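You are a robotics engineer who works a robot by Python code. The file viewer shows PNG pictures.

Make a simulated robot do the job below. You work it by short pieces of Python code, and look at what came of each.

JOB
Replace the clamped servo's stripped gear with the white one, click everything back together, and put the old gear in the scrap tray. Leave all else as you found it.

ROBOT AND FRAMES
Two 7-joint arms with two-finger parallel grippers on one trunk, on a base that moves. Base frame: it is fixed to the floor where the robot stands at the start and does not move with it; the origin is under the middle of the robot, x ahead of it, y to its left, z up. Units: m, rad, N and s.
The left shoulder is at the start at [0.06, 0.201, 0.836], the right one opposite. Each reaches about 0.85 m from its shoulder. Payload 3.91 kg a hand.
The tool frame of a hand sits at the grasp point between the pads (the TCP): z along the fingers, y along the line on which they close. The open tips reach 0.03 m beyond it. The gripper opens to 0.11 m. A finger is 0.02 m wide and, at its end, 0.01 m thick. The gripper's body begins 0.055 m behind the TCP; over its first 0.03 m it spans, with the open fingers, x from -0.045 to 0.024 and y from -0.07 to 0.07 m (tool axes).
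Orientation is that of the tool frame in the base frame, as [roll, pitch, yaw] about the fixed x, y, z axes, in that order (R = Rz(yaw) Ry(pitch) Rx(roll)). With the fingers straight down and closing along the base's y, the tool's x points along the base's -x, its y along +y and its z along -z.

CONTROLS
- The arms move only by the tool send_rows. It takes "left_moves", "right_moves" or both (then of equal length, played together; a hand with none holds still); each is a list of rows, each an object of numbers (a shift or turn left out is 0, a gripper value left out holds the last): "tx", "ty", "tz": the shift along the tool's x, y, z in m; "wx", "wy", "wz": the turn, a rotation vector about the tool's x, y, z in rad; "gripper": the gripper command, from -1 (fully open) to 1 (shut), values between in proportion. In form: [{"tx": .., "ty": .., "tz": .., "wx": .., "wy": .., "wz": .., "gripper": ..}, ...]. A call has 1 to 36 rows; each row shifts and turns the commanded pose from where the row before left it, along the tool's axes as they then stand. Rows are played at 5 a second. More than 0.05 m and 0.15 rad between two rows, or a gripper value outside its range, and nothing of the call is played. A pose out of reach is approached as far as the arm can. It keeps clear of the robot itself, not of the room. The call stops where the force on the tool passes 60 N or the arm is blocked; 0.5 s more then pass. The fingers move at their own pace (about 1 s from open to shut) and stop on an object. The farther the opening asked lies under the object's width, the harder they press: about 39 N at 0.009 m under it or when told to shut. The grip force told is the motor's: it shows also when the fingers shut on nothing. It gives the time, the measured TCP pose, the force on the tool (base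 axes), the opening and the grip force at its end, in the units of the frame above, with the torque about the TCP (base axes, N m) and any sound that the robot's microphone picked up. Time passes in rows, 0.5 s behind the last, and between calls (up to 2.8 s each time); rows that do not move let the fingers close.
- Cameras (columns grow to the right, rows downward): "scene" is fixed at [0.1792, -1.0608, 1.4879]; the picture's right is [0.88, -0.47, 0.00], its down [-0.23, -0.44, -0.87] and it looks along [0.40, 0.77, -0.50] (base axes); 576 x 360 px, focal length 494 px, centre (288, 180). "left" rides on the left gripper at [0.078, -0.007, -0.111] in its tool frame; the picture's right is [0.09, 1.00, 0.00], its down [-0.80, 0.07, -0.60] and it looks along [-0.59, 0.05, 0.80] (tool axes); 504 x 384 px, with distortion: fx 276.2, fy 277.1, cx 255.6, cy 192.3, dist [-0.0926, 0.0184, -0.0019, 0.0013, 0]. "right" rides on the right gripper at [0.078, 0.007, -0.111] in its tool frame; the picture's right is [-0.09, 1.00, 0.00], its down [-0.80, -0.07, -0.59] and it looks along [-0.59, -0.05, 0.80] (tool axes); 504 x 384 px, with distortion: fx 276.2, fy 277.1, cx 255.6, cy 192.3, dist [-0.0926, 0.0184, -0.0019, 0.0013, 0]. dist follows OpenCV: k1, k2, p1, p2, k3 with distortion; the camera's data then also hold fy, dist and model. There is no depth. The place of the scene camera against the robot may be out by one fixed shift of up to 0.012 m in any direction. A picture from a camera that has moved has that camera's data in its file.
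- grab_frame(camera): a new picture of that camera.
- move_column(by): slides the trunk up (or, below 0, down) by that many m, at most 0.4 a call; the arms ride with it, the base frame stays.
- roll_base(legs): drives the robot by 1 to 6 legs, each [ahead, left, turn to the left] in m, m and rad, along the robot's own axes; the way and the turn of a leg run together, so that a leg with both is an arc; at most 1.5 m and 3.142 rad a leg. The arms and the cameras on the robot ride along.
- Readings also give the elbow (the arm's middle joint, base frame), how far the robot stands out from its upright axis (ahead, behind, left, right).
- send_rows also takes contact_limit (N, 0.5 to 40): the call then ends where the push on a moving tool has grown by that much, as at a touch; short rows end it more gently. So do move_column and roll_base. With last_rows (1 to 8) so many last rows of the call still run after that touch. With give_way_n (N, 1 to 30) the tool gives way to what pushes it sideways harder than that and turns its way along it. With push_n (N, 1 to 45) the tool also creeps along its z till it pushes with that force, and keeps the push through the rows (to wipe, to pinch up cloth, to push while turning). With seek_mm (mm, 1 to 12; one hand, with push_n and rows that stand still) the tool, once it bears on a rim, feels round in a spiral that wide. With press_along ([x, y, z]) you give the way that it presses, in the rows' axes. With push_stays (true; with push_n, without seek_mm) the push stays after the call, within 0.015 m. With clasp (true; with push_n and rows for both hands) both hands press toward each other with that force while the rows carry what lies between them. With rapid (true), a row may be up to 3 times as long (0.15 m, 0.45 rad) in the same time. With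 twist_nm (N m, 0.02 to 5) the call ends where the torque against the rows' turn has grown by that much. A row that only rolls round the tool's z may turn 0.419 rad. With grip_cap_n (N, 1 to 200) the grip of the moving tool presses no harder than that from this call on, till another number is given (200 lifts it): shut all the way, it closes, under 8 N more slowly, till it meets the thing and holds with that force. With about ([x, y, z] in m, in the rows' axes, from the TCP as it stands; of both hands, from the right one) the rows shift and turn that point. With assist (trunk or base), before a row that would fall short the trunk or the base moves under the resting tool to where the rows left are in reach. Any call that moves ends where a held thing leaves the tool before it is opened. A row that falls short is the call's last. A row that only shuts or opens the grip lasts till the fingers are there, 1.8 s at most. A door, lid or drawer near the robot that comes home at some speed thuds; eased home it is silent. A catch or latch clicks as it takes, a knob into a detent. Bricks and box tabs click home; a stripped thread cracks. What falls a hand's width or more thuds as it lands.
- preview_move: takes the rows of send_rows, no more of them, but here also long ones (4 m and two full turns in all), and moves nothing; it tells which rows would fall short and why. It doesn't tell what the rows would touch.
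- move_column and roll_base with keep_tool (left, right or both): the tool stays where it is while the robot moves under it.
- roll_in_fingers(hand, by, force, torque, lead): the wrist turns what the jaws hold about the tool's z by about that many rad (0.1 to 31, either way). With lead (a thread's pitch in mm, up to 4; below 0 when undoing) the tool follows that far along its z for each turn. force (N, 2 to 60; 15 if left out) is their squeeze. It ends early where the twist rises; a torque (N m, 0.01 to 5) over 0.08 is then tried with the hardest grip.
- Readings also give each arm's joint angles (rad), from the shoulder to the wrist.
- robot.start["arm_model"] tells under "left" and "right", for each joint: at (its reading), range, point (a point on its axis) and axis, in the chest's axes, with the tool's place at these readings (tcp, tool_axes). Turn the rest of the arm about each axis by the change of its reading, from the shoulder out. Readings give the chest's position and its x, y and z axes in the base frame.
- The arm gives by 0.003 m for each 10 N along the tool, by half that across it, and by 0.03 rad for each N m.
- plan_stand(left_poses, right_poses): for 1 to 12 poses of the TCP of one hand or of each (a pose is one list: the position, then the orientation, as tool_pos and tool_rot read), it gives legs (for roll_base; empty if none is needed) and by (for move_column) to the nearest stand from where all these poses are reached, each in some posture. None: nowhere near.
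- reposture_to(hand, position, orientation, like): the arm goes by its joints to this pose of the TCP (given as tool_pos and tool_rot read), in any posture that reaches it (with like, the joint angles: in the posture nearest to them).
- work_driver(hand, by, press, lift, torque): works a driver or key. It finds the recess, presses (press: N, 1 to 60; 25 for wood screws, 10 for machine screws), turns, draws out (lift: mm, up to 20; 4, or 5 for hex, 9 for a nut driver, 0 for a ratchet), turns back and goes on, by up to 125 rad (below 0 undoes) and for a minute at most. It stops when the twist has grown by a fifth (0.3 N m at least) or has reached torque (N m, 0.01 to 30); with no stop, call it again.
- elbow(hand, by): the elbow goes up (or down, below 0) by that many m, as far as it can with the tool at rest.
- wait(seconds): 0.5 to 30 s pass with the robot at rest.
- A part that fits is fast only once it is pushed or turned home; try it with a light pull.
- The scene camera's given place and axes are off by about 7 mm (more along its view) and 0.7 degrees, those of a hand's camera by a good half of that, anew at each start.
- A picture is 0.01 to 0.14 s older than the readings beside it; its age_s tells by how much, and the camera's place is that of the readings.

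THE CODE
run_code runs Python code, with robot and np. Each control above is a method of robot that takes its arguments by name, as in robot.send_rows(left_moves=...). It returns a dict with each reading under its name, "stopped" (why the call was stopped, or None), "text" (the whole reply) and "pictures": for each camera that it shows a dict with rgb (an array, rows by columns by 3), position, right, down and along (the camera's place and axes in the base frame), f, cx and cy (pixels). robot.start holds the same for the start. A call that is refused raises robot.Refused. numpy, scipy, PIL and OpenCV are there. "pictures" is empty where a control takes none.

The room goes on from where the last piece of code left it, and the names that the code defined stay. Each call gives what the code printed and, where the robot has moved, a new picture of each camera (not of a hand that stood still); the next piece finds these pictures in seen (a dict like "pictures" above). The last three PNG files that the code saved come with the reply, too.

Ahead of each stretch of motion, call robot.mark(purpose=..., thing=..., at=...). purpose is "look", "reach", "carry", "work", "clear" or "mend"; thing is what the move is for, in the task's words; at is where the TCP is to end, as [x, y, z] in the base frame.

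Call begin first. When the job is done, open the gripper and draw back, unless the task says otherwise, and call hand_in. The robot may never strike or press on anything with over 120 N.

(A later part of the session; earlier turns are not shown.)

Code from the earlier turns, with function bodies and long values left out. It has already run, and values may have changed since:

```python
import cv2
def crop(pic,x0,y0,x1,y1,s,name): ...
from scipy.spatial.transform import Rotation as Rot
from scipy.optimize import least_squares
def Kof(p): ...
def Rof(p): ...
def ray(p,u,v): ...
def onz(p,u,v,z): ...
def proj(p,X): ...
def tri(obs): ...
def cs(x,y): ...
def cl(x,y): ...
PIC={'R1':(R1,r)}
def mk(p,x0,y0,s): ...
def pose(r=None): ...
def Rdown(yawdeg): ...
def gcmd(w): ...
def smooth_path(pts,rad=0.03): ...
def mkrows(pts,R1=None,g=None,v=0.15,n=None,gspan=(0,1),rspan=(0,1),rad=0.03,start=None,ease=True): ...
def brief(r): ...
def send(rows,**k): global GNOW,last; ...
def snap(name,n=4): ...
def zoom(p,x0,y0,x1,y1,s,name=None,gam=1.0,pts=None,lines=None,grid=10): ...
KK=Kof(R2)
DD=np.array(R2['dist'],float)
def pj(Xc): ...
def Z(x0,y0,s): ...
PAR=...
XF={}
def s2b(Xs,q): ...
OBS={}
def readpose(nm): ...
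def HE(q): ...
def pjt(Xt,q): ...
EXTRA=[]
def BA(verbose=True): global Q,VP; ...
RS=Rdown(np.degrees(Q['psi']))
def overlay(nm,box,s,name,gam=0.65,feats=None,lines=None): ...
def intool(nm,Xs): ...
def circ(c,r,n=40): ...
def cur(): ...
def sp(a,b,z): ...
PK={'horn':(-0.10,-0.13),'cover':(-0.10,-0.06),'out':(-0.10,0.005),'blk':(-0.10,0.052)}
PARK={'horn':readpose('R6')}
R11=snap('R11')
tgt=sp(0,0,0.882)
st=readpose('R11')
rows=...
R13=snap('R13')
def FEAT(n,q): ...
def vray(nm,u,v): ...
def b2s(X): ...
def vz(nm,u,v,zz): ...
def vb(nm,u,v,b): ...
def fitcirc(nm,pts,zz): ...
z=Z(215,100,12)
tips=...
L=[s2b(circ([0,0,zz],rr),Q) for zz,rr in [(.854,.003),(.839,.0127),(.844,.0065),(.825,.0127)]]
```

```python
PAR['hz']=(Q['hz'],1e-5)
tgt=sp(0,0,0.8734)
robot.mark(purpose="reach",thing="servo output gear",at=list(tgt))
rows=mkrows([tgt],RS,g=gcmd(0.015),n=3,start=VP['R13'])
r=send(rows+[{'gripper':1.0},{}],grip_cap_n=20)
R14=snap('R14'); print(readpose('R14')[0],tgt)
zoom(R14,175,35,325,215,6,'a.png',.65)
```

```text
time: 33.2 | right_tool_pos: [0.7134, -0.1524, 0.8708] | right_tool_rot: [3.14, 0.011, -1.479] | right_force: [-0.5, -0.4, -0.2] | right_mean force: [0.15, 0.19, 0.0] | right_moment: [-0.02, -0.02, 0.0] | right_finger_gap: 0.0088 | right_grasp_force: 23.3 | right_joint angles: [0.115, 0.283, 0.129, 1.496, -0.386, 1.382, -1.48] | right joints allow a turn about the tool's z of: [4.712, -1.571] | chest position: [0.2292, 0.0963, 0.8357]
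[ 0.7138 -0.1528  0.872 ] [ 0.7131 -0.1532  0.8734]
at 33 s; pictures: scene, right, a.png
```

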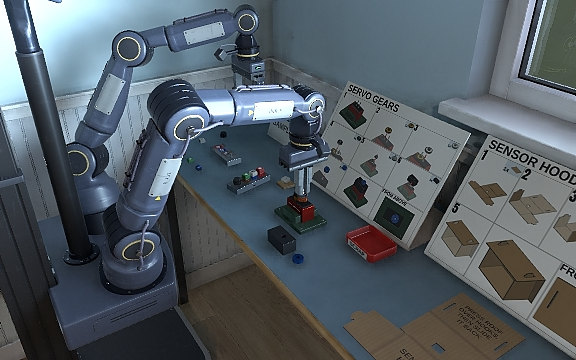

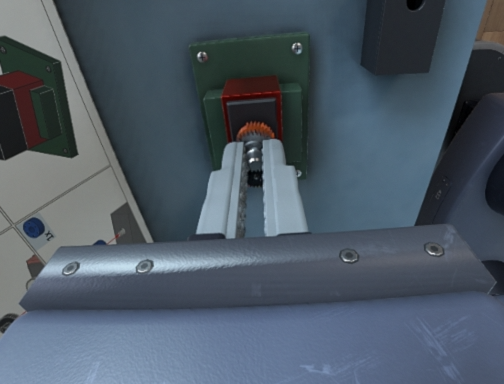

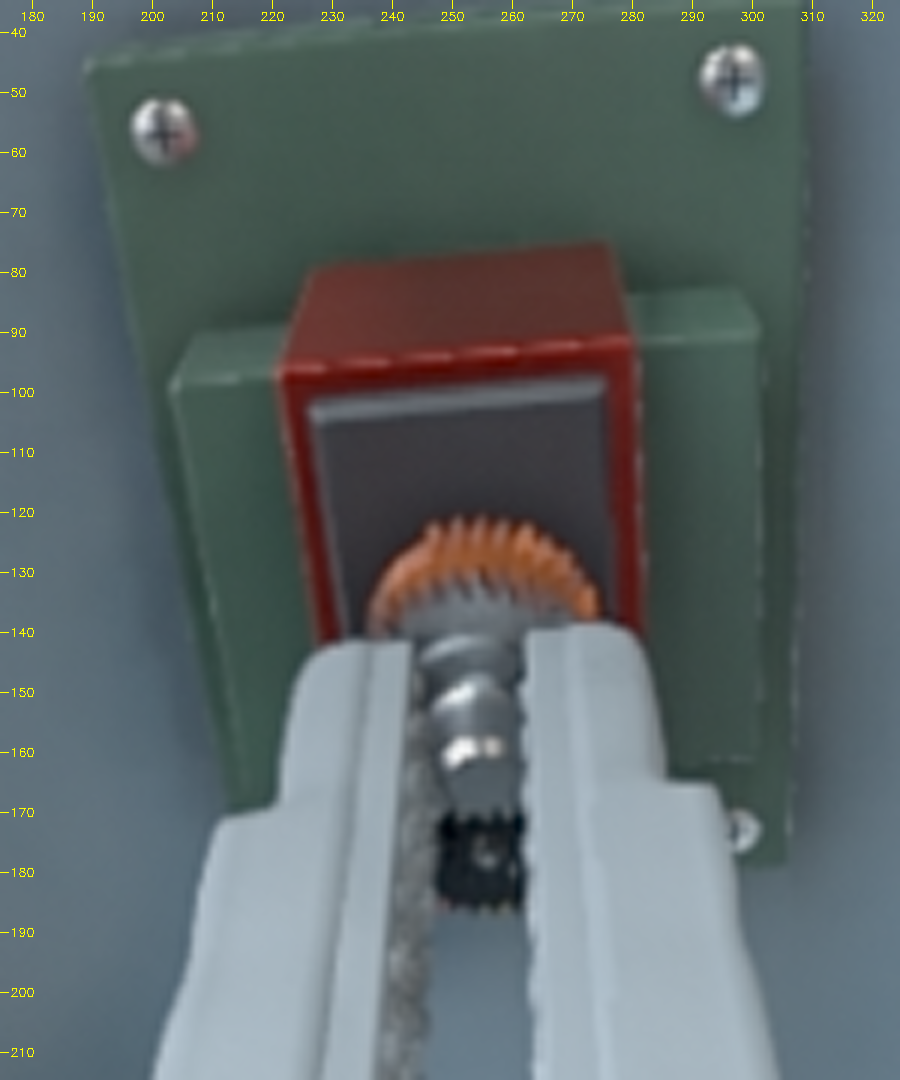

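```python
from scipy.ndimage import map_coordinates, gaussian_filter
from scipy.optimize import minimize
def vproj(ps,Xs): return pjt(ps[1].inv().apply(s2b(Xs,Q)-ps[0]),Q)
def samp(im,uv): return np.stack([map_coordinates(im[...,c],[uv[:,1],uv[:,0]],order=1,mode='nearest') for c in range(3)],1)
def prep(nm):
    p=PIC[nm][0]; im=np.sqrt(p.get('fl',p['rgb']).astype(np.float32)); return gaussian_filter(im,(0.7,0.7,0))
def ncc(a,b):
    a=a-a.mean(0);b=b-b.mean(0);return (a*b).sum()/np.sqrt((a*a).sum()*(b*b).sum()+1e-9)
def match(T,im,uv,rng=5):
    best=max(((ncc(T,samp(im,uv+[dx,dy])),dx,dy) for dx in range(-rng,rng+1) for dy in range(-rng,rng+1)))
    s=minimize(lambda d:-ncc(T,samp(im,uv+d)),best[1:],method='Nelder-Mead',options=dict(xatol=.01,fatol=1e-6,initial_simplex=np.array(best[1:])+np.array([[0,0],[.4,0],[0,.4]])))
    return s.x,-s.fun
FIX=['s+-','s--','b+-','b--','r+-','r--','k+-','k--']
def fitpose(nm,obs,show=True):
    rp=readpose(nm);ns=list(obs);Xs=np.array([FEAT(n,Q) for n in ns]);uv=np.array([obs[n] for n in ns])
    mkp=lambda d:(rp[0]+d[:3],Rot.from_rotvec(d[3:])*rp[1])
    f=lambda d:np.r_[((vproj(mkp(d),Xs)-uv)/.2).ravel(),d/np.r_[[.0005]*3,[.0012]*3]]
    s=least_squares(f,np.zeros(6),x_scale=1e-3,loss='soft_l1',f_scale=2)
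    VP[nm]=mkp(s.x)
    if show: print(nm,'n',len(ns),'rms',np.sqrt(((f(s.x)[:-6]*.2)**2).mean()).round(2),'corr',(s.x*1000).round(1),'tcp(servo mm)',(b2s(VP[nm][0])*1000).round(2),'tip',(b2s(VP[nm][0]+VP[nm][1].apply([0,0,Q['ztip']]))*1000).round(2),'rot err(tool mrad)',((RS.inv()*VP[nm][1]).as_rotvec()*1000).round(1))
    return VP[nm]
def track(nm,ref='R13',feats=FIX,half=.004,thr=.8):
    A=prep(ref);B=prep(nm);ps=readpose(nm);obs={};g=np.linspace(-half,half,15);G=np.array([[x,y,0] for x in g for y in g]);sc={}
    for n in feats:
        X=np.array(FEAT(n,Q));T=samp(A,vproj(VP[ref],X+G));d,c=match(T,B,vproj(ps,X+G));sc[n]=round(float(c),2)
        if c>thr: obs[n]=vproj(ps,X)[0]+d
    print(sc); return fitpose(nm,obs)
RS=Rdown(np.degrees(Q['psi']))
print(b2s(VP['R10'][0]));track('R10');track('R14')
L=[s2b(circ([0,0,zz],rr),Q) for zz,rr in [(.857,.003),(.8435,.0126),(.845,.0065),(.849,.005)]]
overlay('R14',(220,110,290,190),12,'a.png',feats=[],lines=L)
overlay('R8',(225,135,280,195),14,'b.png',feats=[],lines=[s2b(circ([0,0,zz],rr),Q) for zz,rr in [(.857,.003),(.848,.0045)]])
```

```text
[-0.0003  0.0086  0.9037]
{'s+-': 0.97, 's--': 0.97, 'b+-': 0.98, 'b--': 0.98, 'r+-': 0.89, 'r--': 0.93, 'k+-': 0.98, 'k--': 0.96}
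R10 n 8 rms 0.3 corr [-0.1  0.4 -0.3  2.6  0.2  0.2] tcp(servo mm) [ -0.39   8.29 903.3 ] tip [ -0.41   8.26 876.94] rot err(tool mrad) [-0.6  1.2  2.3]
{'s+-': 0.97, 's--': 0.97, 'b+-': 1.0, 'b--': 1.0, 'r+-': 0.97, 'r--': 0.97, 'k+-': 0.99, 'k--': 0.98}
R14 n 8 rms 0.12 corr [-0.9 -0.4  0.5 -1.1  0.3 -0.4] tcp(servo mm) [ -0.18   0.05 872.47] tip [ -0.23   0.29 846.11] rot err(tool mrad) [-1.6 -9.1 -4.2]
at 33 s; pictures: a.png, b.png
```

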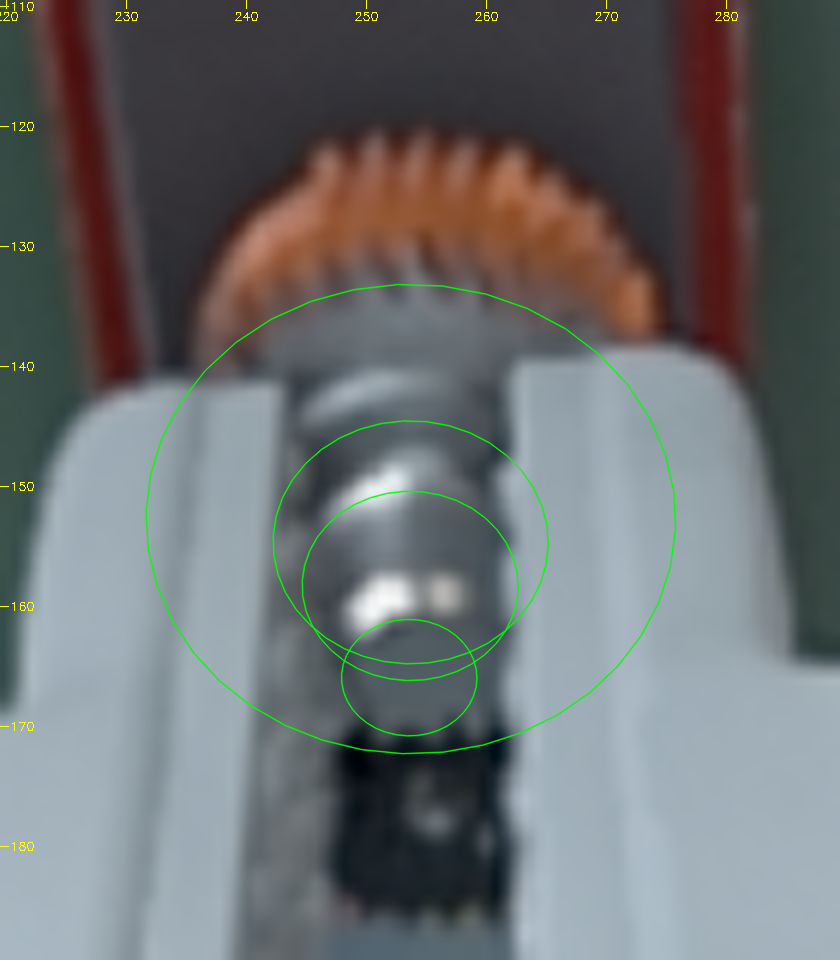

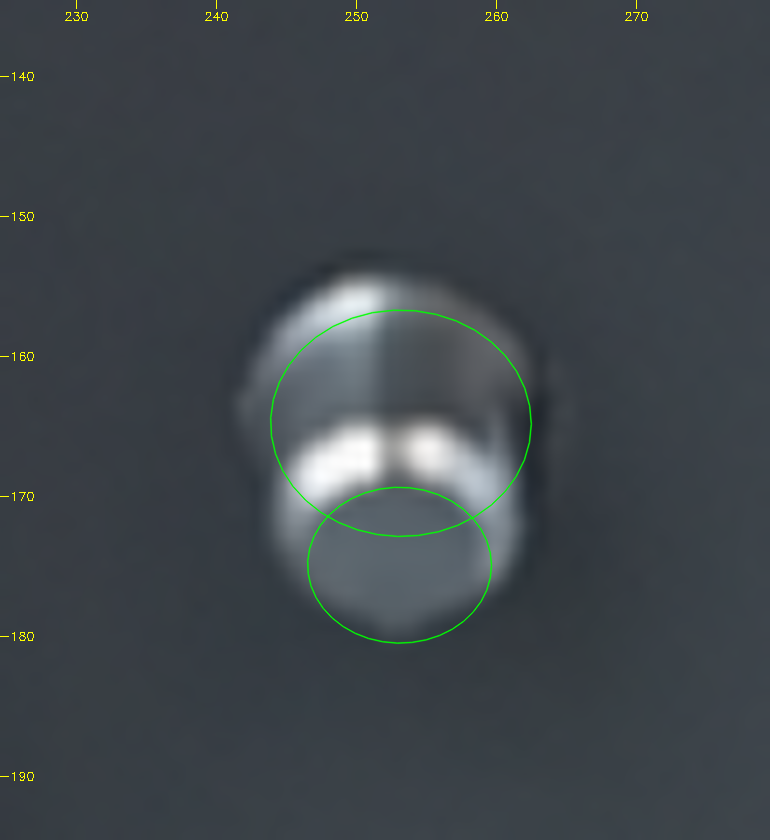

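```python
robot.mark(purpose="carry",thing="servo output gear",at=list(sp(*PK['out'],0.799)))
r=send([{'tz':-d} for d in (.002,.003,.004,.005,.005)],contact_limit=15)
R15=snap('R15'); track('R15')
zoom(R15,195,75,315,205,8,'a.png',.65)
zoom(robot.grab_frame(camera='scene')['pictures']['scene'],275,165,330,225,14,'c.png',.7)
```

```text
time: 34.6 | right_tool_pos: [0.7121, -0.1535, 0.8913] | right_tool_rot: [-3.141, 0.011, -1.479] | right_force: [0.4, 1.1, 0.1] | right_moment: [0.0, 0.01, 0.04] | right_finger_gap: 0.0088 | right_grasp_force: 24.0 | right_joint angles: [0.103, 0.272, 0.134, 1.45, -0.38, 1.44, -1.485] | right joints allow a turn about the tool's z of: [4.712, -1.571] | chest position: [0.2292, 0.0963, 0.8357]
{'s+-': 0.97, 's--': 0.98, 'b+-': 1.0, 'b--': 0.99, 'r+-': 0.99, 'r--': 0.99, 'k+-': 0.99, 'k--': 0.98}
R15 n 8 rms 0.1 corr [ 0.2  0.1  0.1 -0.2  0.  -0.5] tcp(servo mm) [ -0.45  -0.51 891.68] tip [ -0.44  -0.27 865.32] rot err(tool mrad) [ 0.1 -9.2 -5. ]
at 35 s; pictures: scene, right, a.png, c.png
```

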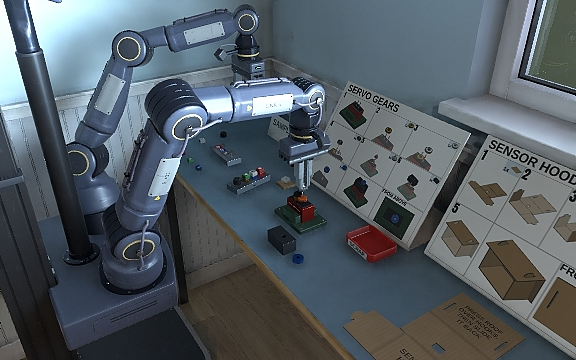

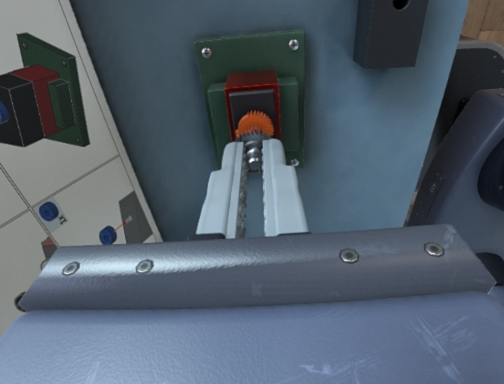

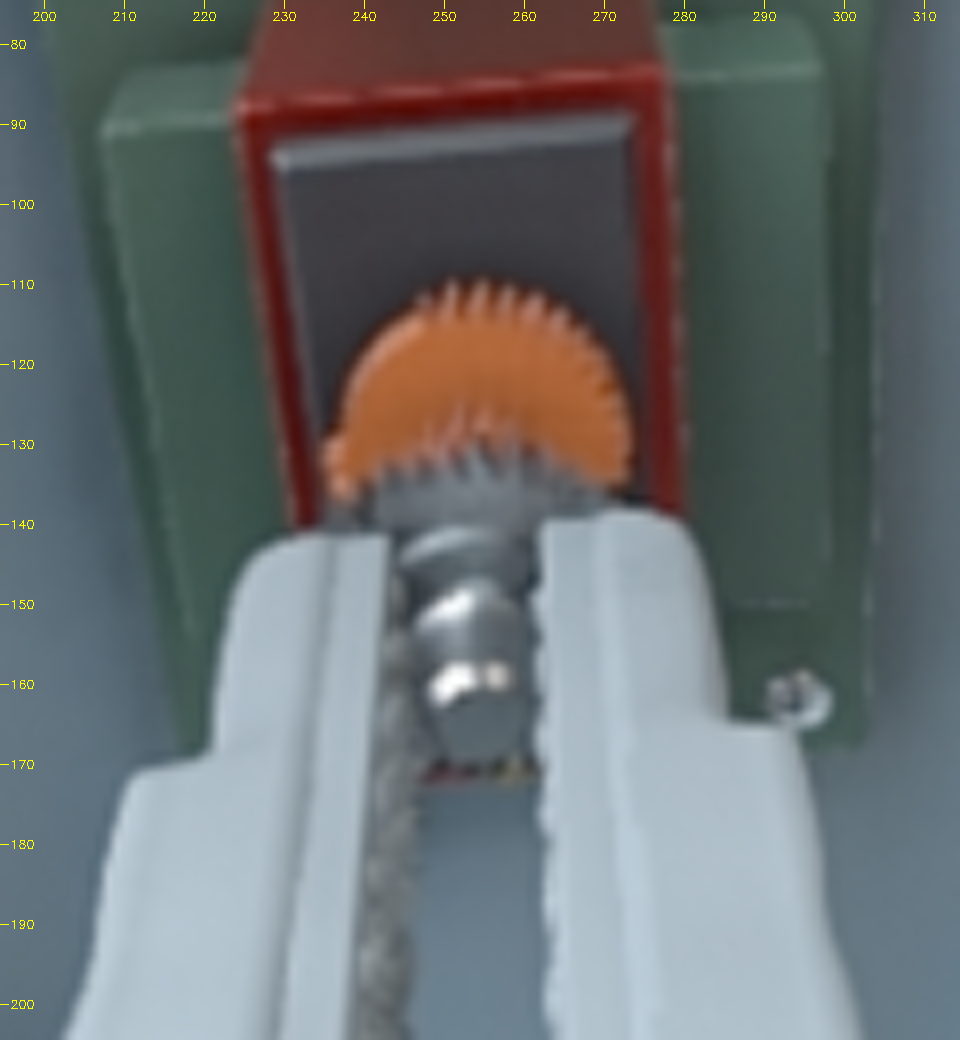

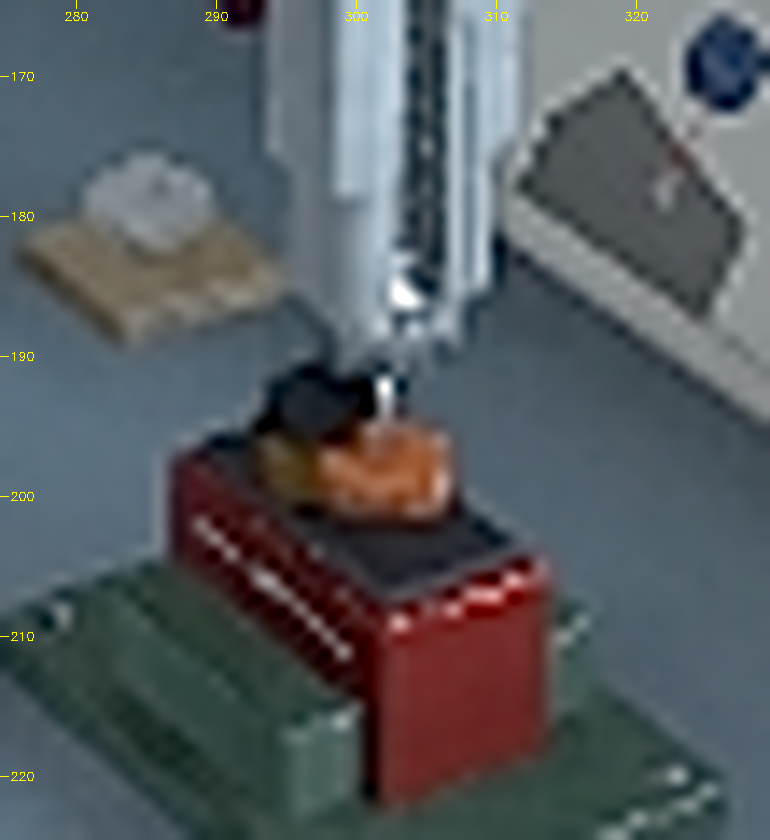

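```python
st=VP['R15']
tgt=sp(*PK['out'],0.808)
rows=mkrows([sp(-0.008,0,0.90),sp(*PK['out'],0.90),tgt],None,v=0.12,start=st,rad=0.05)
r=send(rows)
r=send([{'tz':.0015}]*10,contact_limit=2.0)
R16=snap('R16'); print(readpose('R16')[0])
zoom(R16,205,105,305,205,8,'a.png',.7)
```

```text
time: 36.7 | right_tool_pos: [0.6116, -0.1545, 0.8071] | right_tool_rot: [3.139, 0.011, -1.479] | right_force: [-0.1, 0.3, -0.7] | right_moment: [0.02, 0.0, -0.01] | right_finger_gap: 0.0088 | right_grasp_force: 23.5 | right_joint angles: [0.157, 0.063, 0.087, 1.972, -0.387, 1.115, -1.461] | right joints allow a turn about the tool's z of: [4.363, -1.571] | chest position: [0.229, 0.0963, 0.8357]
time: 38.8 | right_tool_pos: [0.6139, -0.1568, 0.8] | right_tool_rot: [3.14, 0.011, -1.479] | right_force: [-0.3, 0.3, -0.3] | right_moment: [-0.01, 0.01, 0.0] | right_finger_gap: 0.0088 | right_grasp_force: 24.1 | right_joint angles: [0.161, 0.077, 0.082, 1.986, -0.394, 1.086, -1.457] | right joints allow a turn about the tool's z of: [4.363, -1.571] | chest position: [0.229, 0.0963, 0.8357] | stopped in row 8 (right hand): the force on the tool changed by as much as was asked; the commanded pose now lies on the row's line, as far along as the tool got
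[ 0.6136 -0.1563  0.8008]
at 39 s; pictures: scene, right, a.png
```

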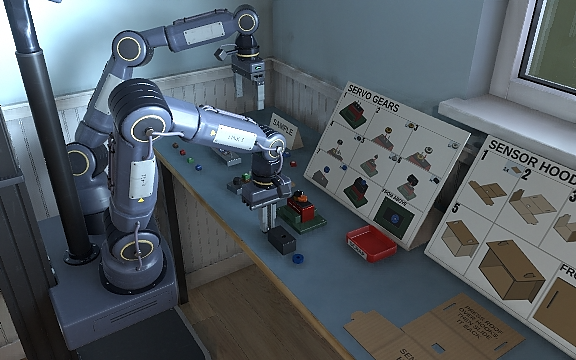

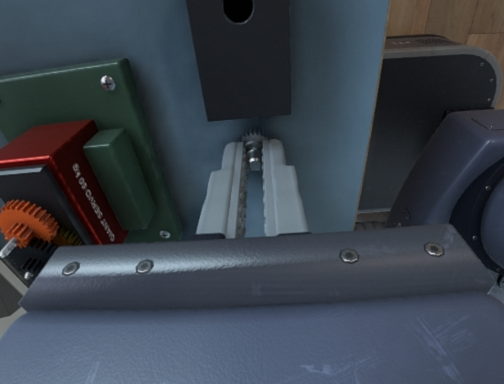

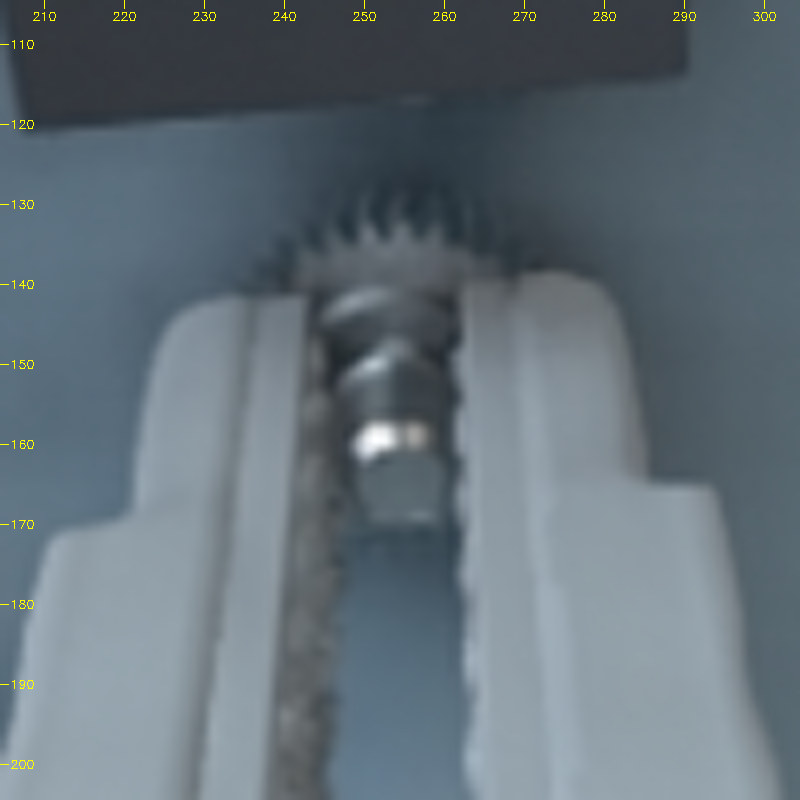

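```python
PARK['out']=readpose('R16')
robot.mark(purpose="clear",thing="servo output gear",at=list(PARK['out'][0]))
r=send([{'gripper':gcmd(0.022)}])
R17=snap('R17',2)
tgt=sp(0,0.016,0.880)
robot.mark(purpose="reach",thing="black gear",at=list(tgt))
st=readpose('R16')
rows=mkrows([st[0]+[0,0,0.06],sp(-0.06,0.01,0.897),sp(0,0.016,0.897),tgt],RS,g=gcmd(0.04),gspan=(0.2,0.8),v=0.12,start=st,rad=0.025)
r=send(rows);print(tgt)
R18=snap('R18'); track('R18')
zoom(R16,0,180,100,290,9,'a.png',.6)
zoom(R17,205,105,305,205,8,'b.png',.7)
zoom(R18,212,80,296,180,12,'c.png',.5)
```

```text
time: 39.4 | right_tool_pos: [0.6139, -0.1568, 0.8003] | right_tool_rot: [3.139, 0.011, -1.479] | right_force: [0.3, 0.7, 0.2] | right_mean force: [-0.34, -0.02, -0.24] | right_moment: [0.0, 0.02, -0.01] | right_finger_gap: 0.0223 | right_grasp_force: 0.0 | right_joint angles: [0.162, 0.077, 0.082, 1.984, -0.394, 1.087, -1.459] | right joints allow a turn about the tool's z of: [4.363, -1.571] | chest position: [0.229, 0.0963, 0.8357]
time: 41.4 | right_tool_pos: [0.7102, -0.1367, 0.878] | right_tool_rot: [3.142, -0.003, -1.488] | right_force: [0.3, -0.2, 0.1] | right_moment: [0.0, -0.02, 0.0] | right_finger_gap: 0.0394 | right_grasp_force: 0.0 | right_joint angles: [0.077, 0.279, 0.14, 1.501, -0.398, 1.398, -1.424] | right joints allow a turn about the tool's z of: [4.538, -1.571] | chest position: [0.2292, 0.0963, 0.8357]
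[ 0.7117 -0.1373  0.88  ]
{'s+-': 0.92, 's--': 0.96, 'b+-': 0.95, 'b--': 0.97, 'r+-': 0.85, 'r--': 0.89, 'k+-': 0.96, 'k--': 0.96}
R18 n 8 rms 0.39 corr [ 0.5 -1.2 -0.3  2.2  0.7  0.3] tcp(servo mm) [ -1.25  15.28 878.49] tip [ -1.24  15.26 852.12] rot err(tool mrad) [0.1 0.7 2.2]
at 41 s; pictures: scene, right, a.png, b.png, c.png
```

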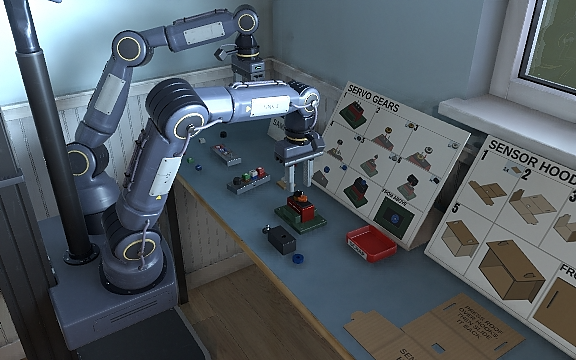

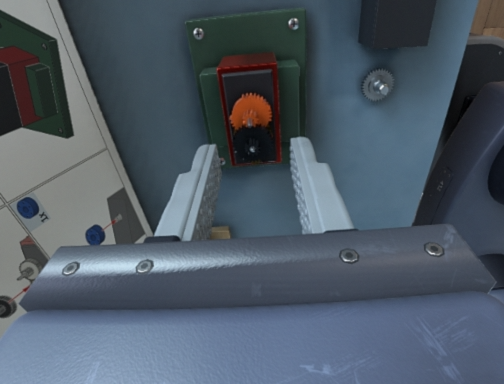

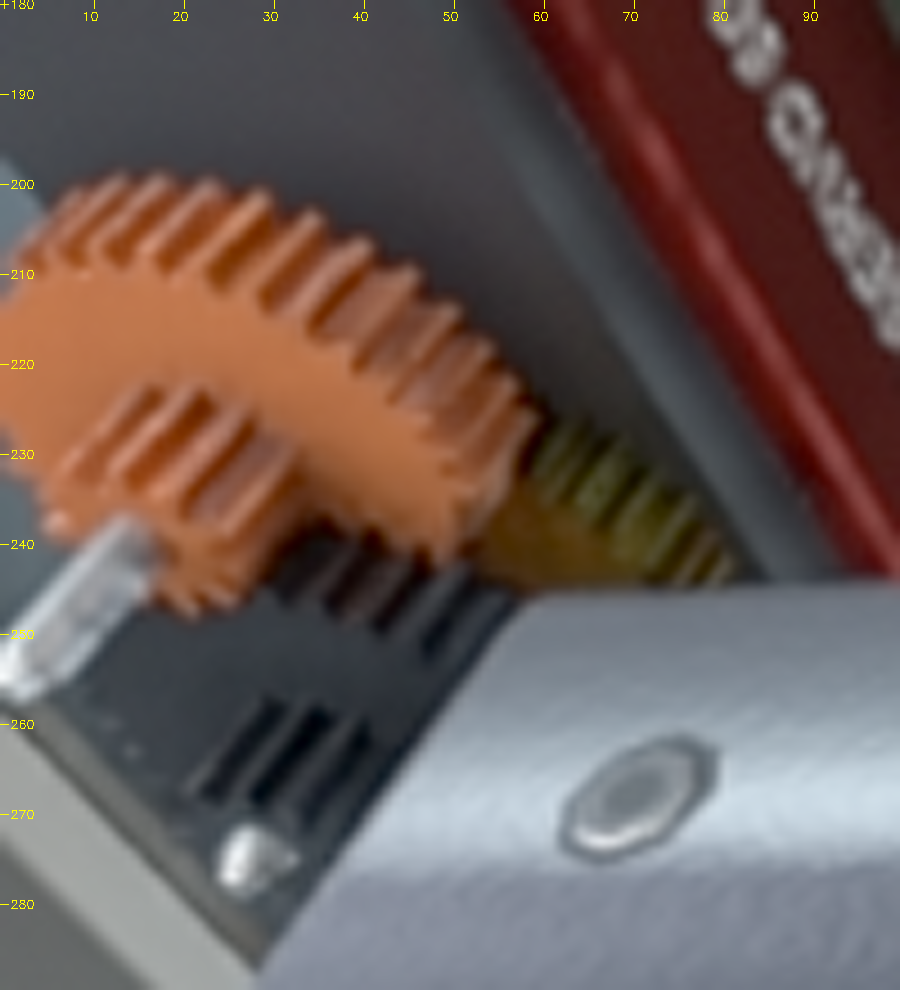

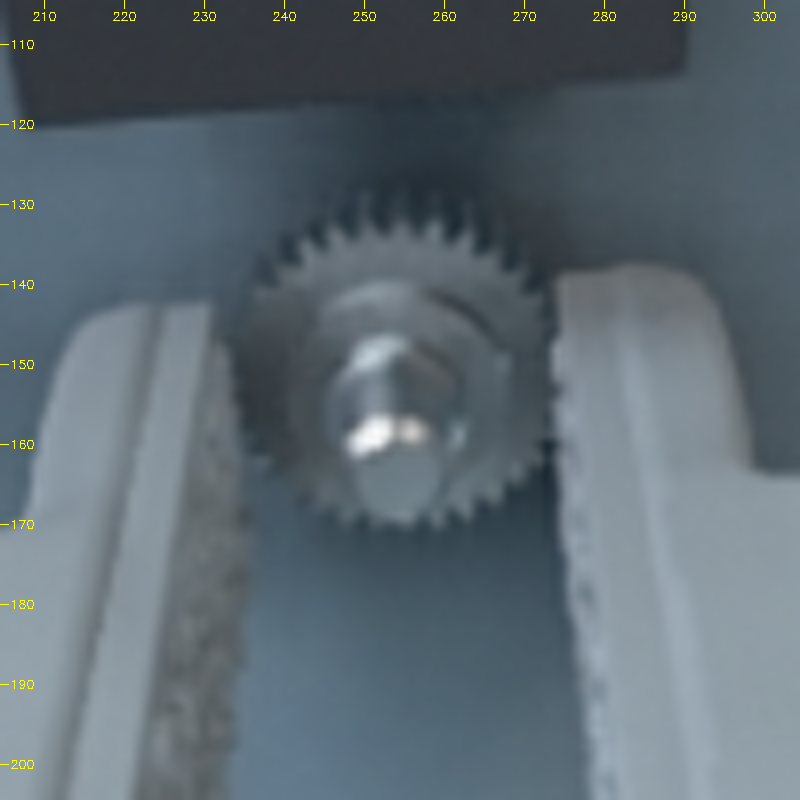

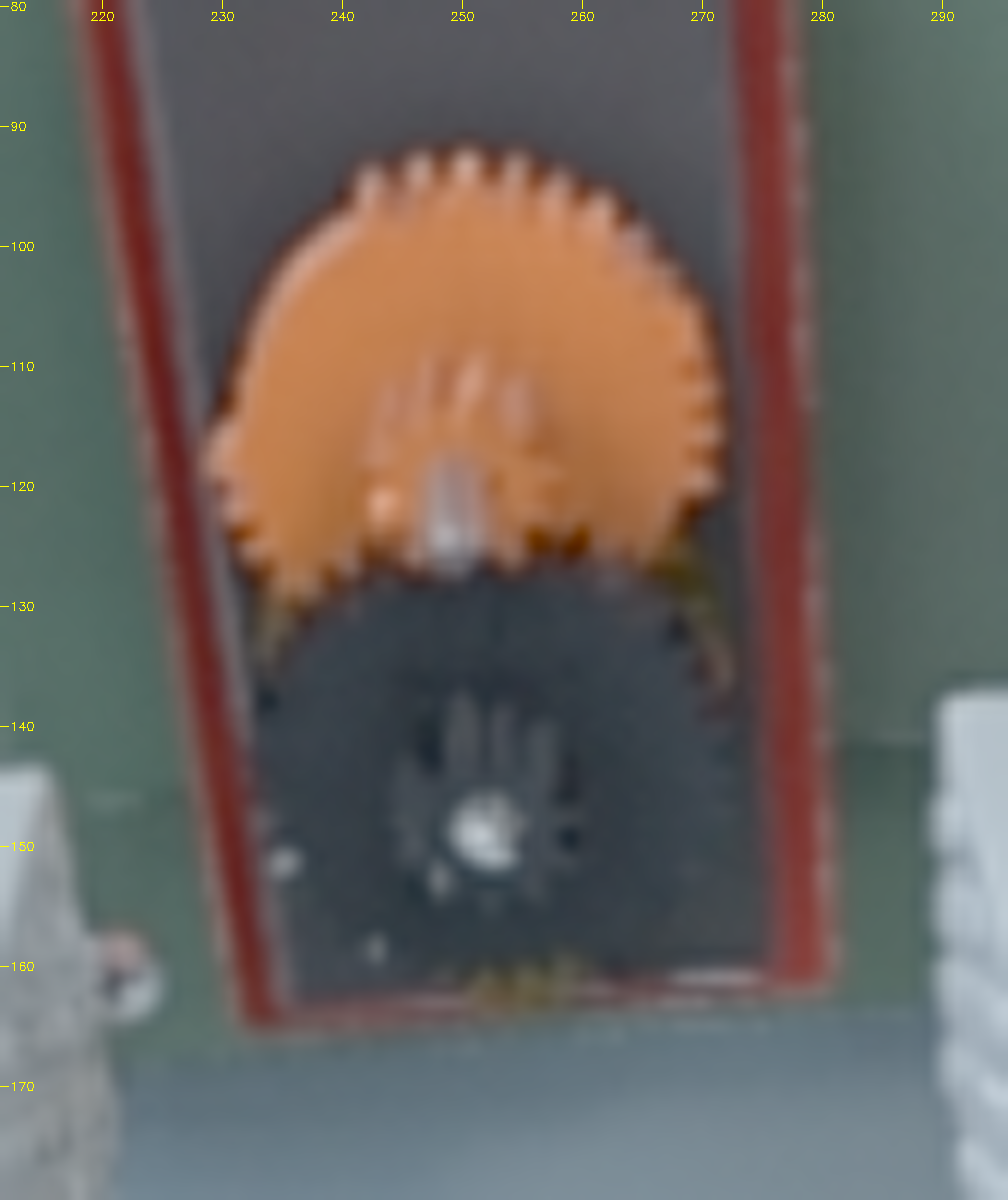

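```python
zoom(R16,0,55,190,250,6,'a.png',.6)
zoom(R18,180,10,315,175,7,'b.png',.6)
L=[s2b(circ([0,b,zz],rr),Q) for b,zz,rr in [(0,.8265,.0126),(0,.8315,.0126),(0,.837,.0049),(0,.845,.0015),(.0161,.837,.0126),(.0161,.8425,.0049),(.0161,.8445,.0015),(.0161,.826,.0126)]]
overlay('R16',(0,180,100,290),9,'c.png',feats=[],lines=L)
```

```text
at 41 s; pictures: a.png, b.png, c.png
```

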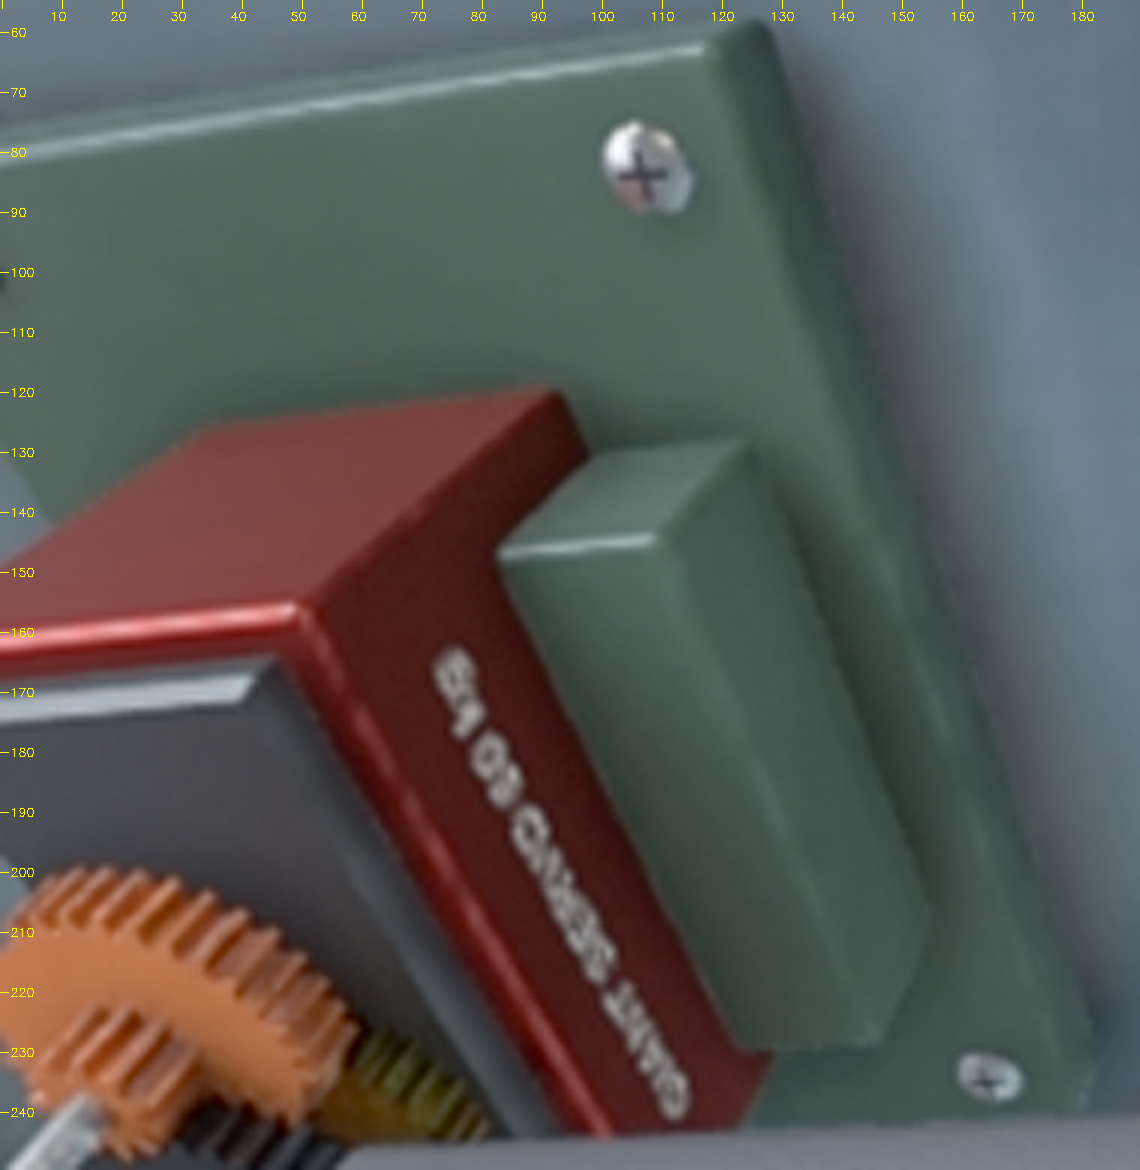

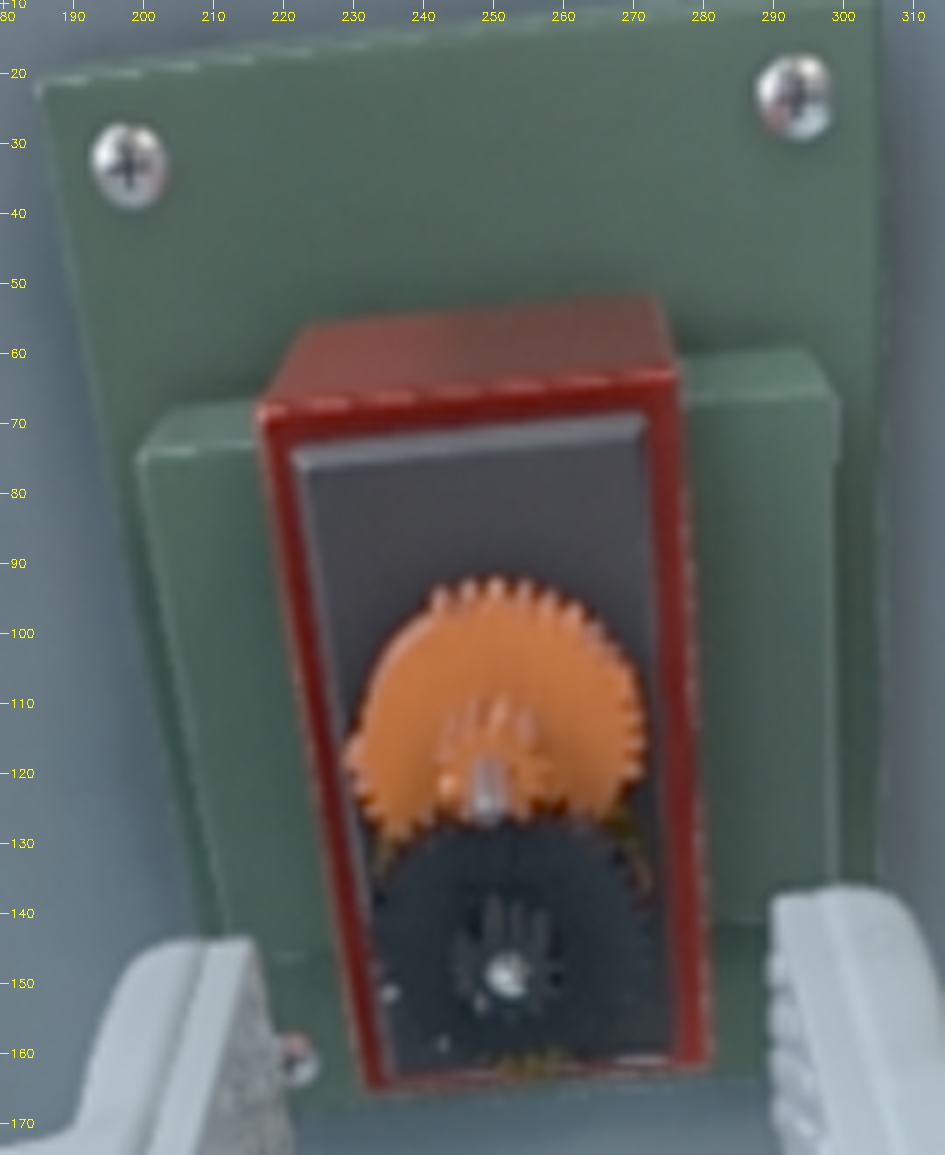

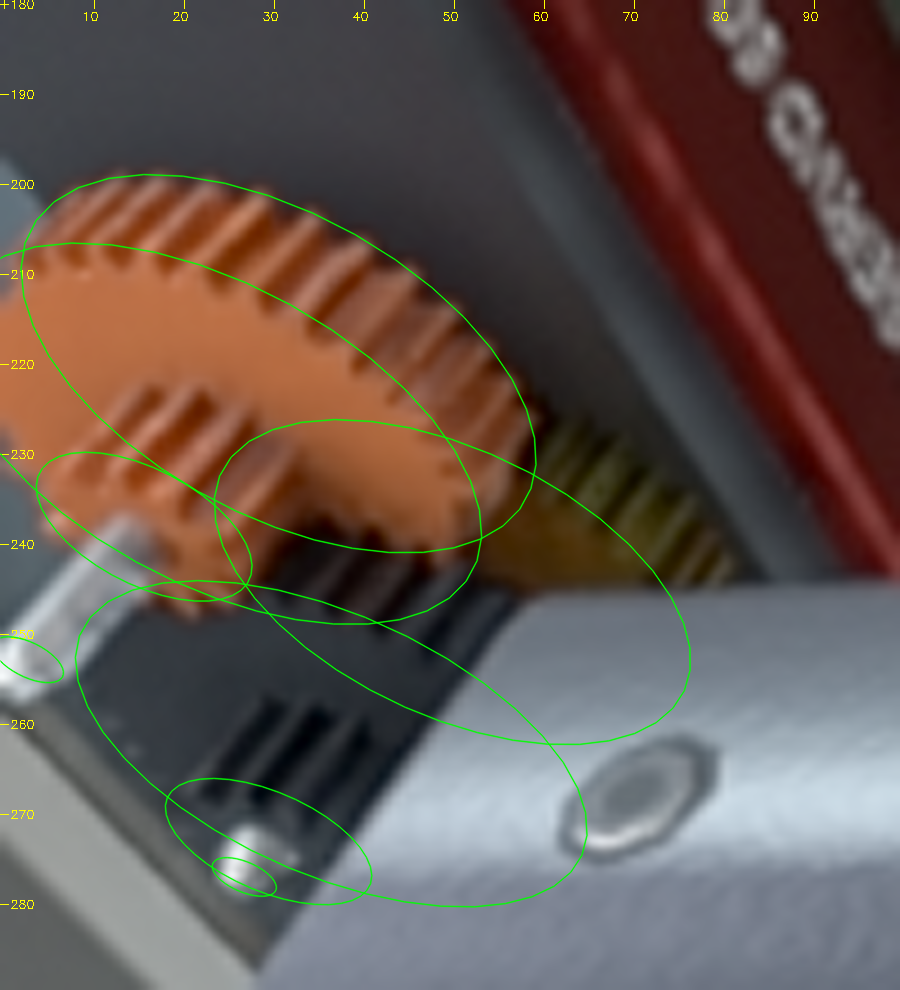

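```python
PAR.update({'pb':(.0161,.002),'zp0':(.845,.003),'zp1':(.844,.003),'zd':(.001,.001)})
XF['p0']=lambda q:[0,0,q['zp0']];XF['p1']=lambda q:[0,q['pb'],q['zp1']]
z=Z(0,55,6);z2=Z(0,180,9)
OBS['R16']={'s--':z(647,169),'s-+':z(989,1078),'b--':z(562,387),'b+-':z(202,429),'r--':z(305,606),'k--':z(243,701),'p1':z2(243,868),'p0':z2(20,676)}
z=Z(180,10,7);z2=Z(212,80,12)
OBS['R18']={'s+-':z(130,165),'s--':z(795,96),'b+-':z(300,327),'b--':z(659,295),'r+-':z(254,406),'r--':z(682,368),'r++':z(365,1093),'r-+':z(712,1068),'k+-':z(296,473),'k--':z(645,437),'p1':z2(488,834),'p0':z2(451,550)}
OBS['R13']['p1']=Z(215,100,12)(516,832)
BA()
tgt=sp(0,Q['pb'],0.8595)
robot.mark(purpose="reach",thing="black gear",at=list(tgt))
r=send(mkrows([tgt],None,g=gcmd(0.034),n=4,start=VP['R18']))
R19=snap('R19'); track('R19','R18')
def stack(): return [s2b(circ([0,b,zz],rr),Q) for b,zz,rr in [(0,.8315,.0126),(0,.837,.0049),(Q['pb'],.837,.0126),(Q['pb'],.8425,.0049)]]
overlay('R16',(0,180,100,290),9,'a.png',feats=['p0','p1'],lines=stack())
zoom(R19,205,85,305,195,10,'b.png',.5)
```

```text
R1 rms 0.29 {'c+-': (np.float64(0.9), np.float64(0.3))}
R2 rms 0.2 {'c--': (np.float64(-0.6), np.float64(0.4))}
R3 rms 0.12 {}
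R8 rms 0.17 {}
R4 rms 0.15 {}
R13 rms 0.21 {'b+-': (np.float64(-0.7), np.float64(0.4))}
R9 rms 0.25 {'c+-': (np.float64(0.4), np.float64(-0.7))}
R10 rms 0.17 {}
R16 rms 0.17 {}
R18 rms 0.24 {}
fing [-0.7 -0.3 -0.  -0.   0.2 -0.2  0.2 -0.3  0.4  0.1 -0.2  0.2 -0.1  0.1
  0.2 -0.1]
hx=-2.9(0.3) hy=1.0(0.2) hz=0.3(0.0) hrx=1.9(0.8) hry=2.8(1.3) hrz=0.7(1.5) ztip=26.3(0.5) fw=9.7(0.1) taper=7.2(3.0) goff=0.6(0.2) X=713.0(0.2) Y=-153.2(0.3) psi=85.0(1.7) b0=8.0(0.1) sa=32.7(0.1) sb=50.7(0.1) zs=777.7(0.6) ca=18.1(0.1) cb=33.9(0.1) zc=848.2(0.4) zm=817.2(0.6) zb=777.5(0.6) zh=860.1(0.4) rd=9.4(0.0) ad=-0.3(2.5) ra=18.2(0.1) rb=33.9(0.1) zr=815.9(0.5) ka=14.6(0.1) kb=29.9(0.1) zk=821.3(0.5) pb=15.5(0.2) zp0=845.5(0.5) zp1=844.0(0.5) zd=1.0(1.0)
R1 [ 0.6079 -0.1353  0.9995] [-0.3 -0.3 -0.1 -0.1  0.5  0.2]
R2 [ 0.7099 -0.1537  0.9445] [-0.2 -0.2 -0.5  0.5  0.5  0.1]
R3 [ 0.712  -0.1529  0.8784] [ 0.   0.4  0.4  0.5 -0.3 -0.2]
R8 [ 0.7127 -0.1456  0.8524] [ 0.4  0.2 -0.2  0.1  0.3 -0.7]
R4 [ 0.7131 -0.1535  0.8784] [ 0.3  0.2  0.4 -0.1 -0.7 -0. ]
R13 [ 0.7137 -0.1528  0.8819] [ 0.2 -0.  -0.1  0.2 -0.3  0.4]
R9 [ 0.7125 -0.1449  0.8525] [-0.7 -0.1  0.2  0.3  0.1 -0.4]
R10 [ 0.712  -0.1446  0.9037] [-0.2  0.8  0.1  0.3  0.2  0.2]
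R16 [ 0.6136 -0.1564  0.8004] [ 0.  -0.2 -0.3 -0.5  0.  -0.1]
R18 [ 0.7104 -0.1377  0.8788] [ 0.4 -0.7  0.1 -0.3 -0.2  0.2]
time: 42.6 | right_tool_pos: [0.7117, -0.1384, 0.8596] | right_tool_rot: [3.142, -0.001, -1.488] | right_force: [-0.1, -0.2, -0.5] | right_moment: [0.0, 0.0, 0.0] | right_finger_gap: 0.0356 | right_grasp_force: 0.2 | right_joint angles: [0.089, 0.295, 0.133, 1.539, -0.401, 1.34, -1.421] | right joints allow a turn about the tool's z of: [5.585, -1.745] | chest position: [0.2292, 0.0963, 0.8357]
{'s+-': 0.98, 's--': 0.95, 'b+-': 0.99, 'b--': 0.99, 'r+-': 0.97, 'r--': 0.97, 'k+-': 0.98, 'k--': 0.96}
R19 n 8 rms 0.15 corr [-0.1  0.  -0.3 -1.3 -0.4 -0.1] tcp(servo mm) [ -0.01  15.08 860.24] tip [  0.02  15.03 833.95] rot err(tool mrad) [1.  2.2 2.7]
at 43 s; pictures: scene, right, a.png, b.png
```

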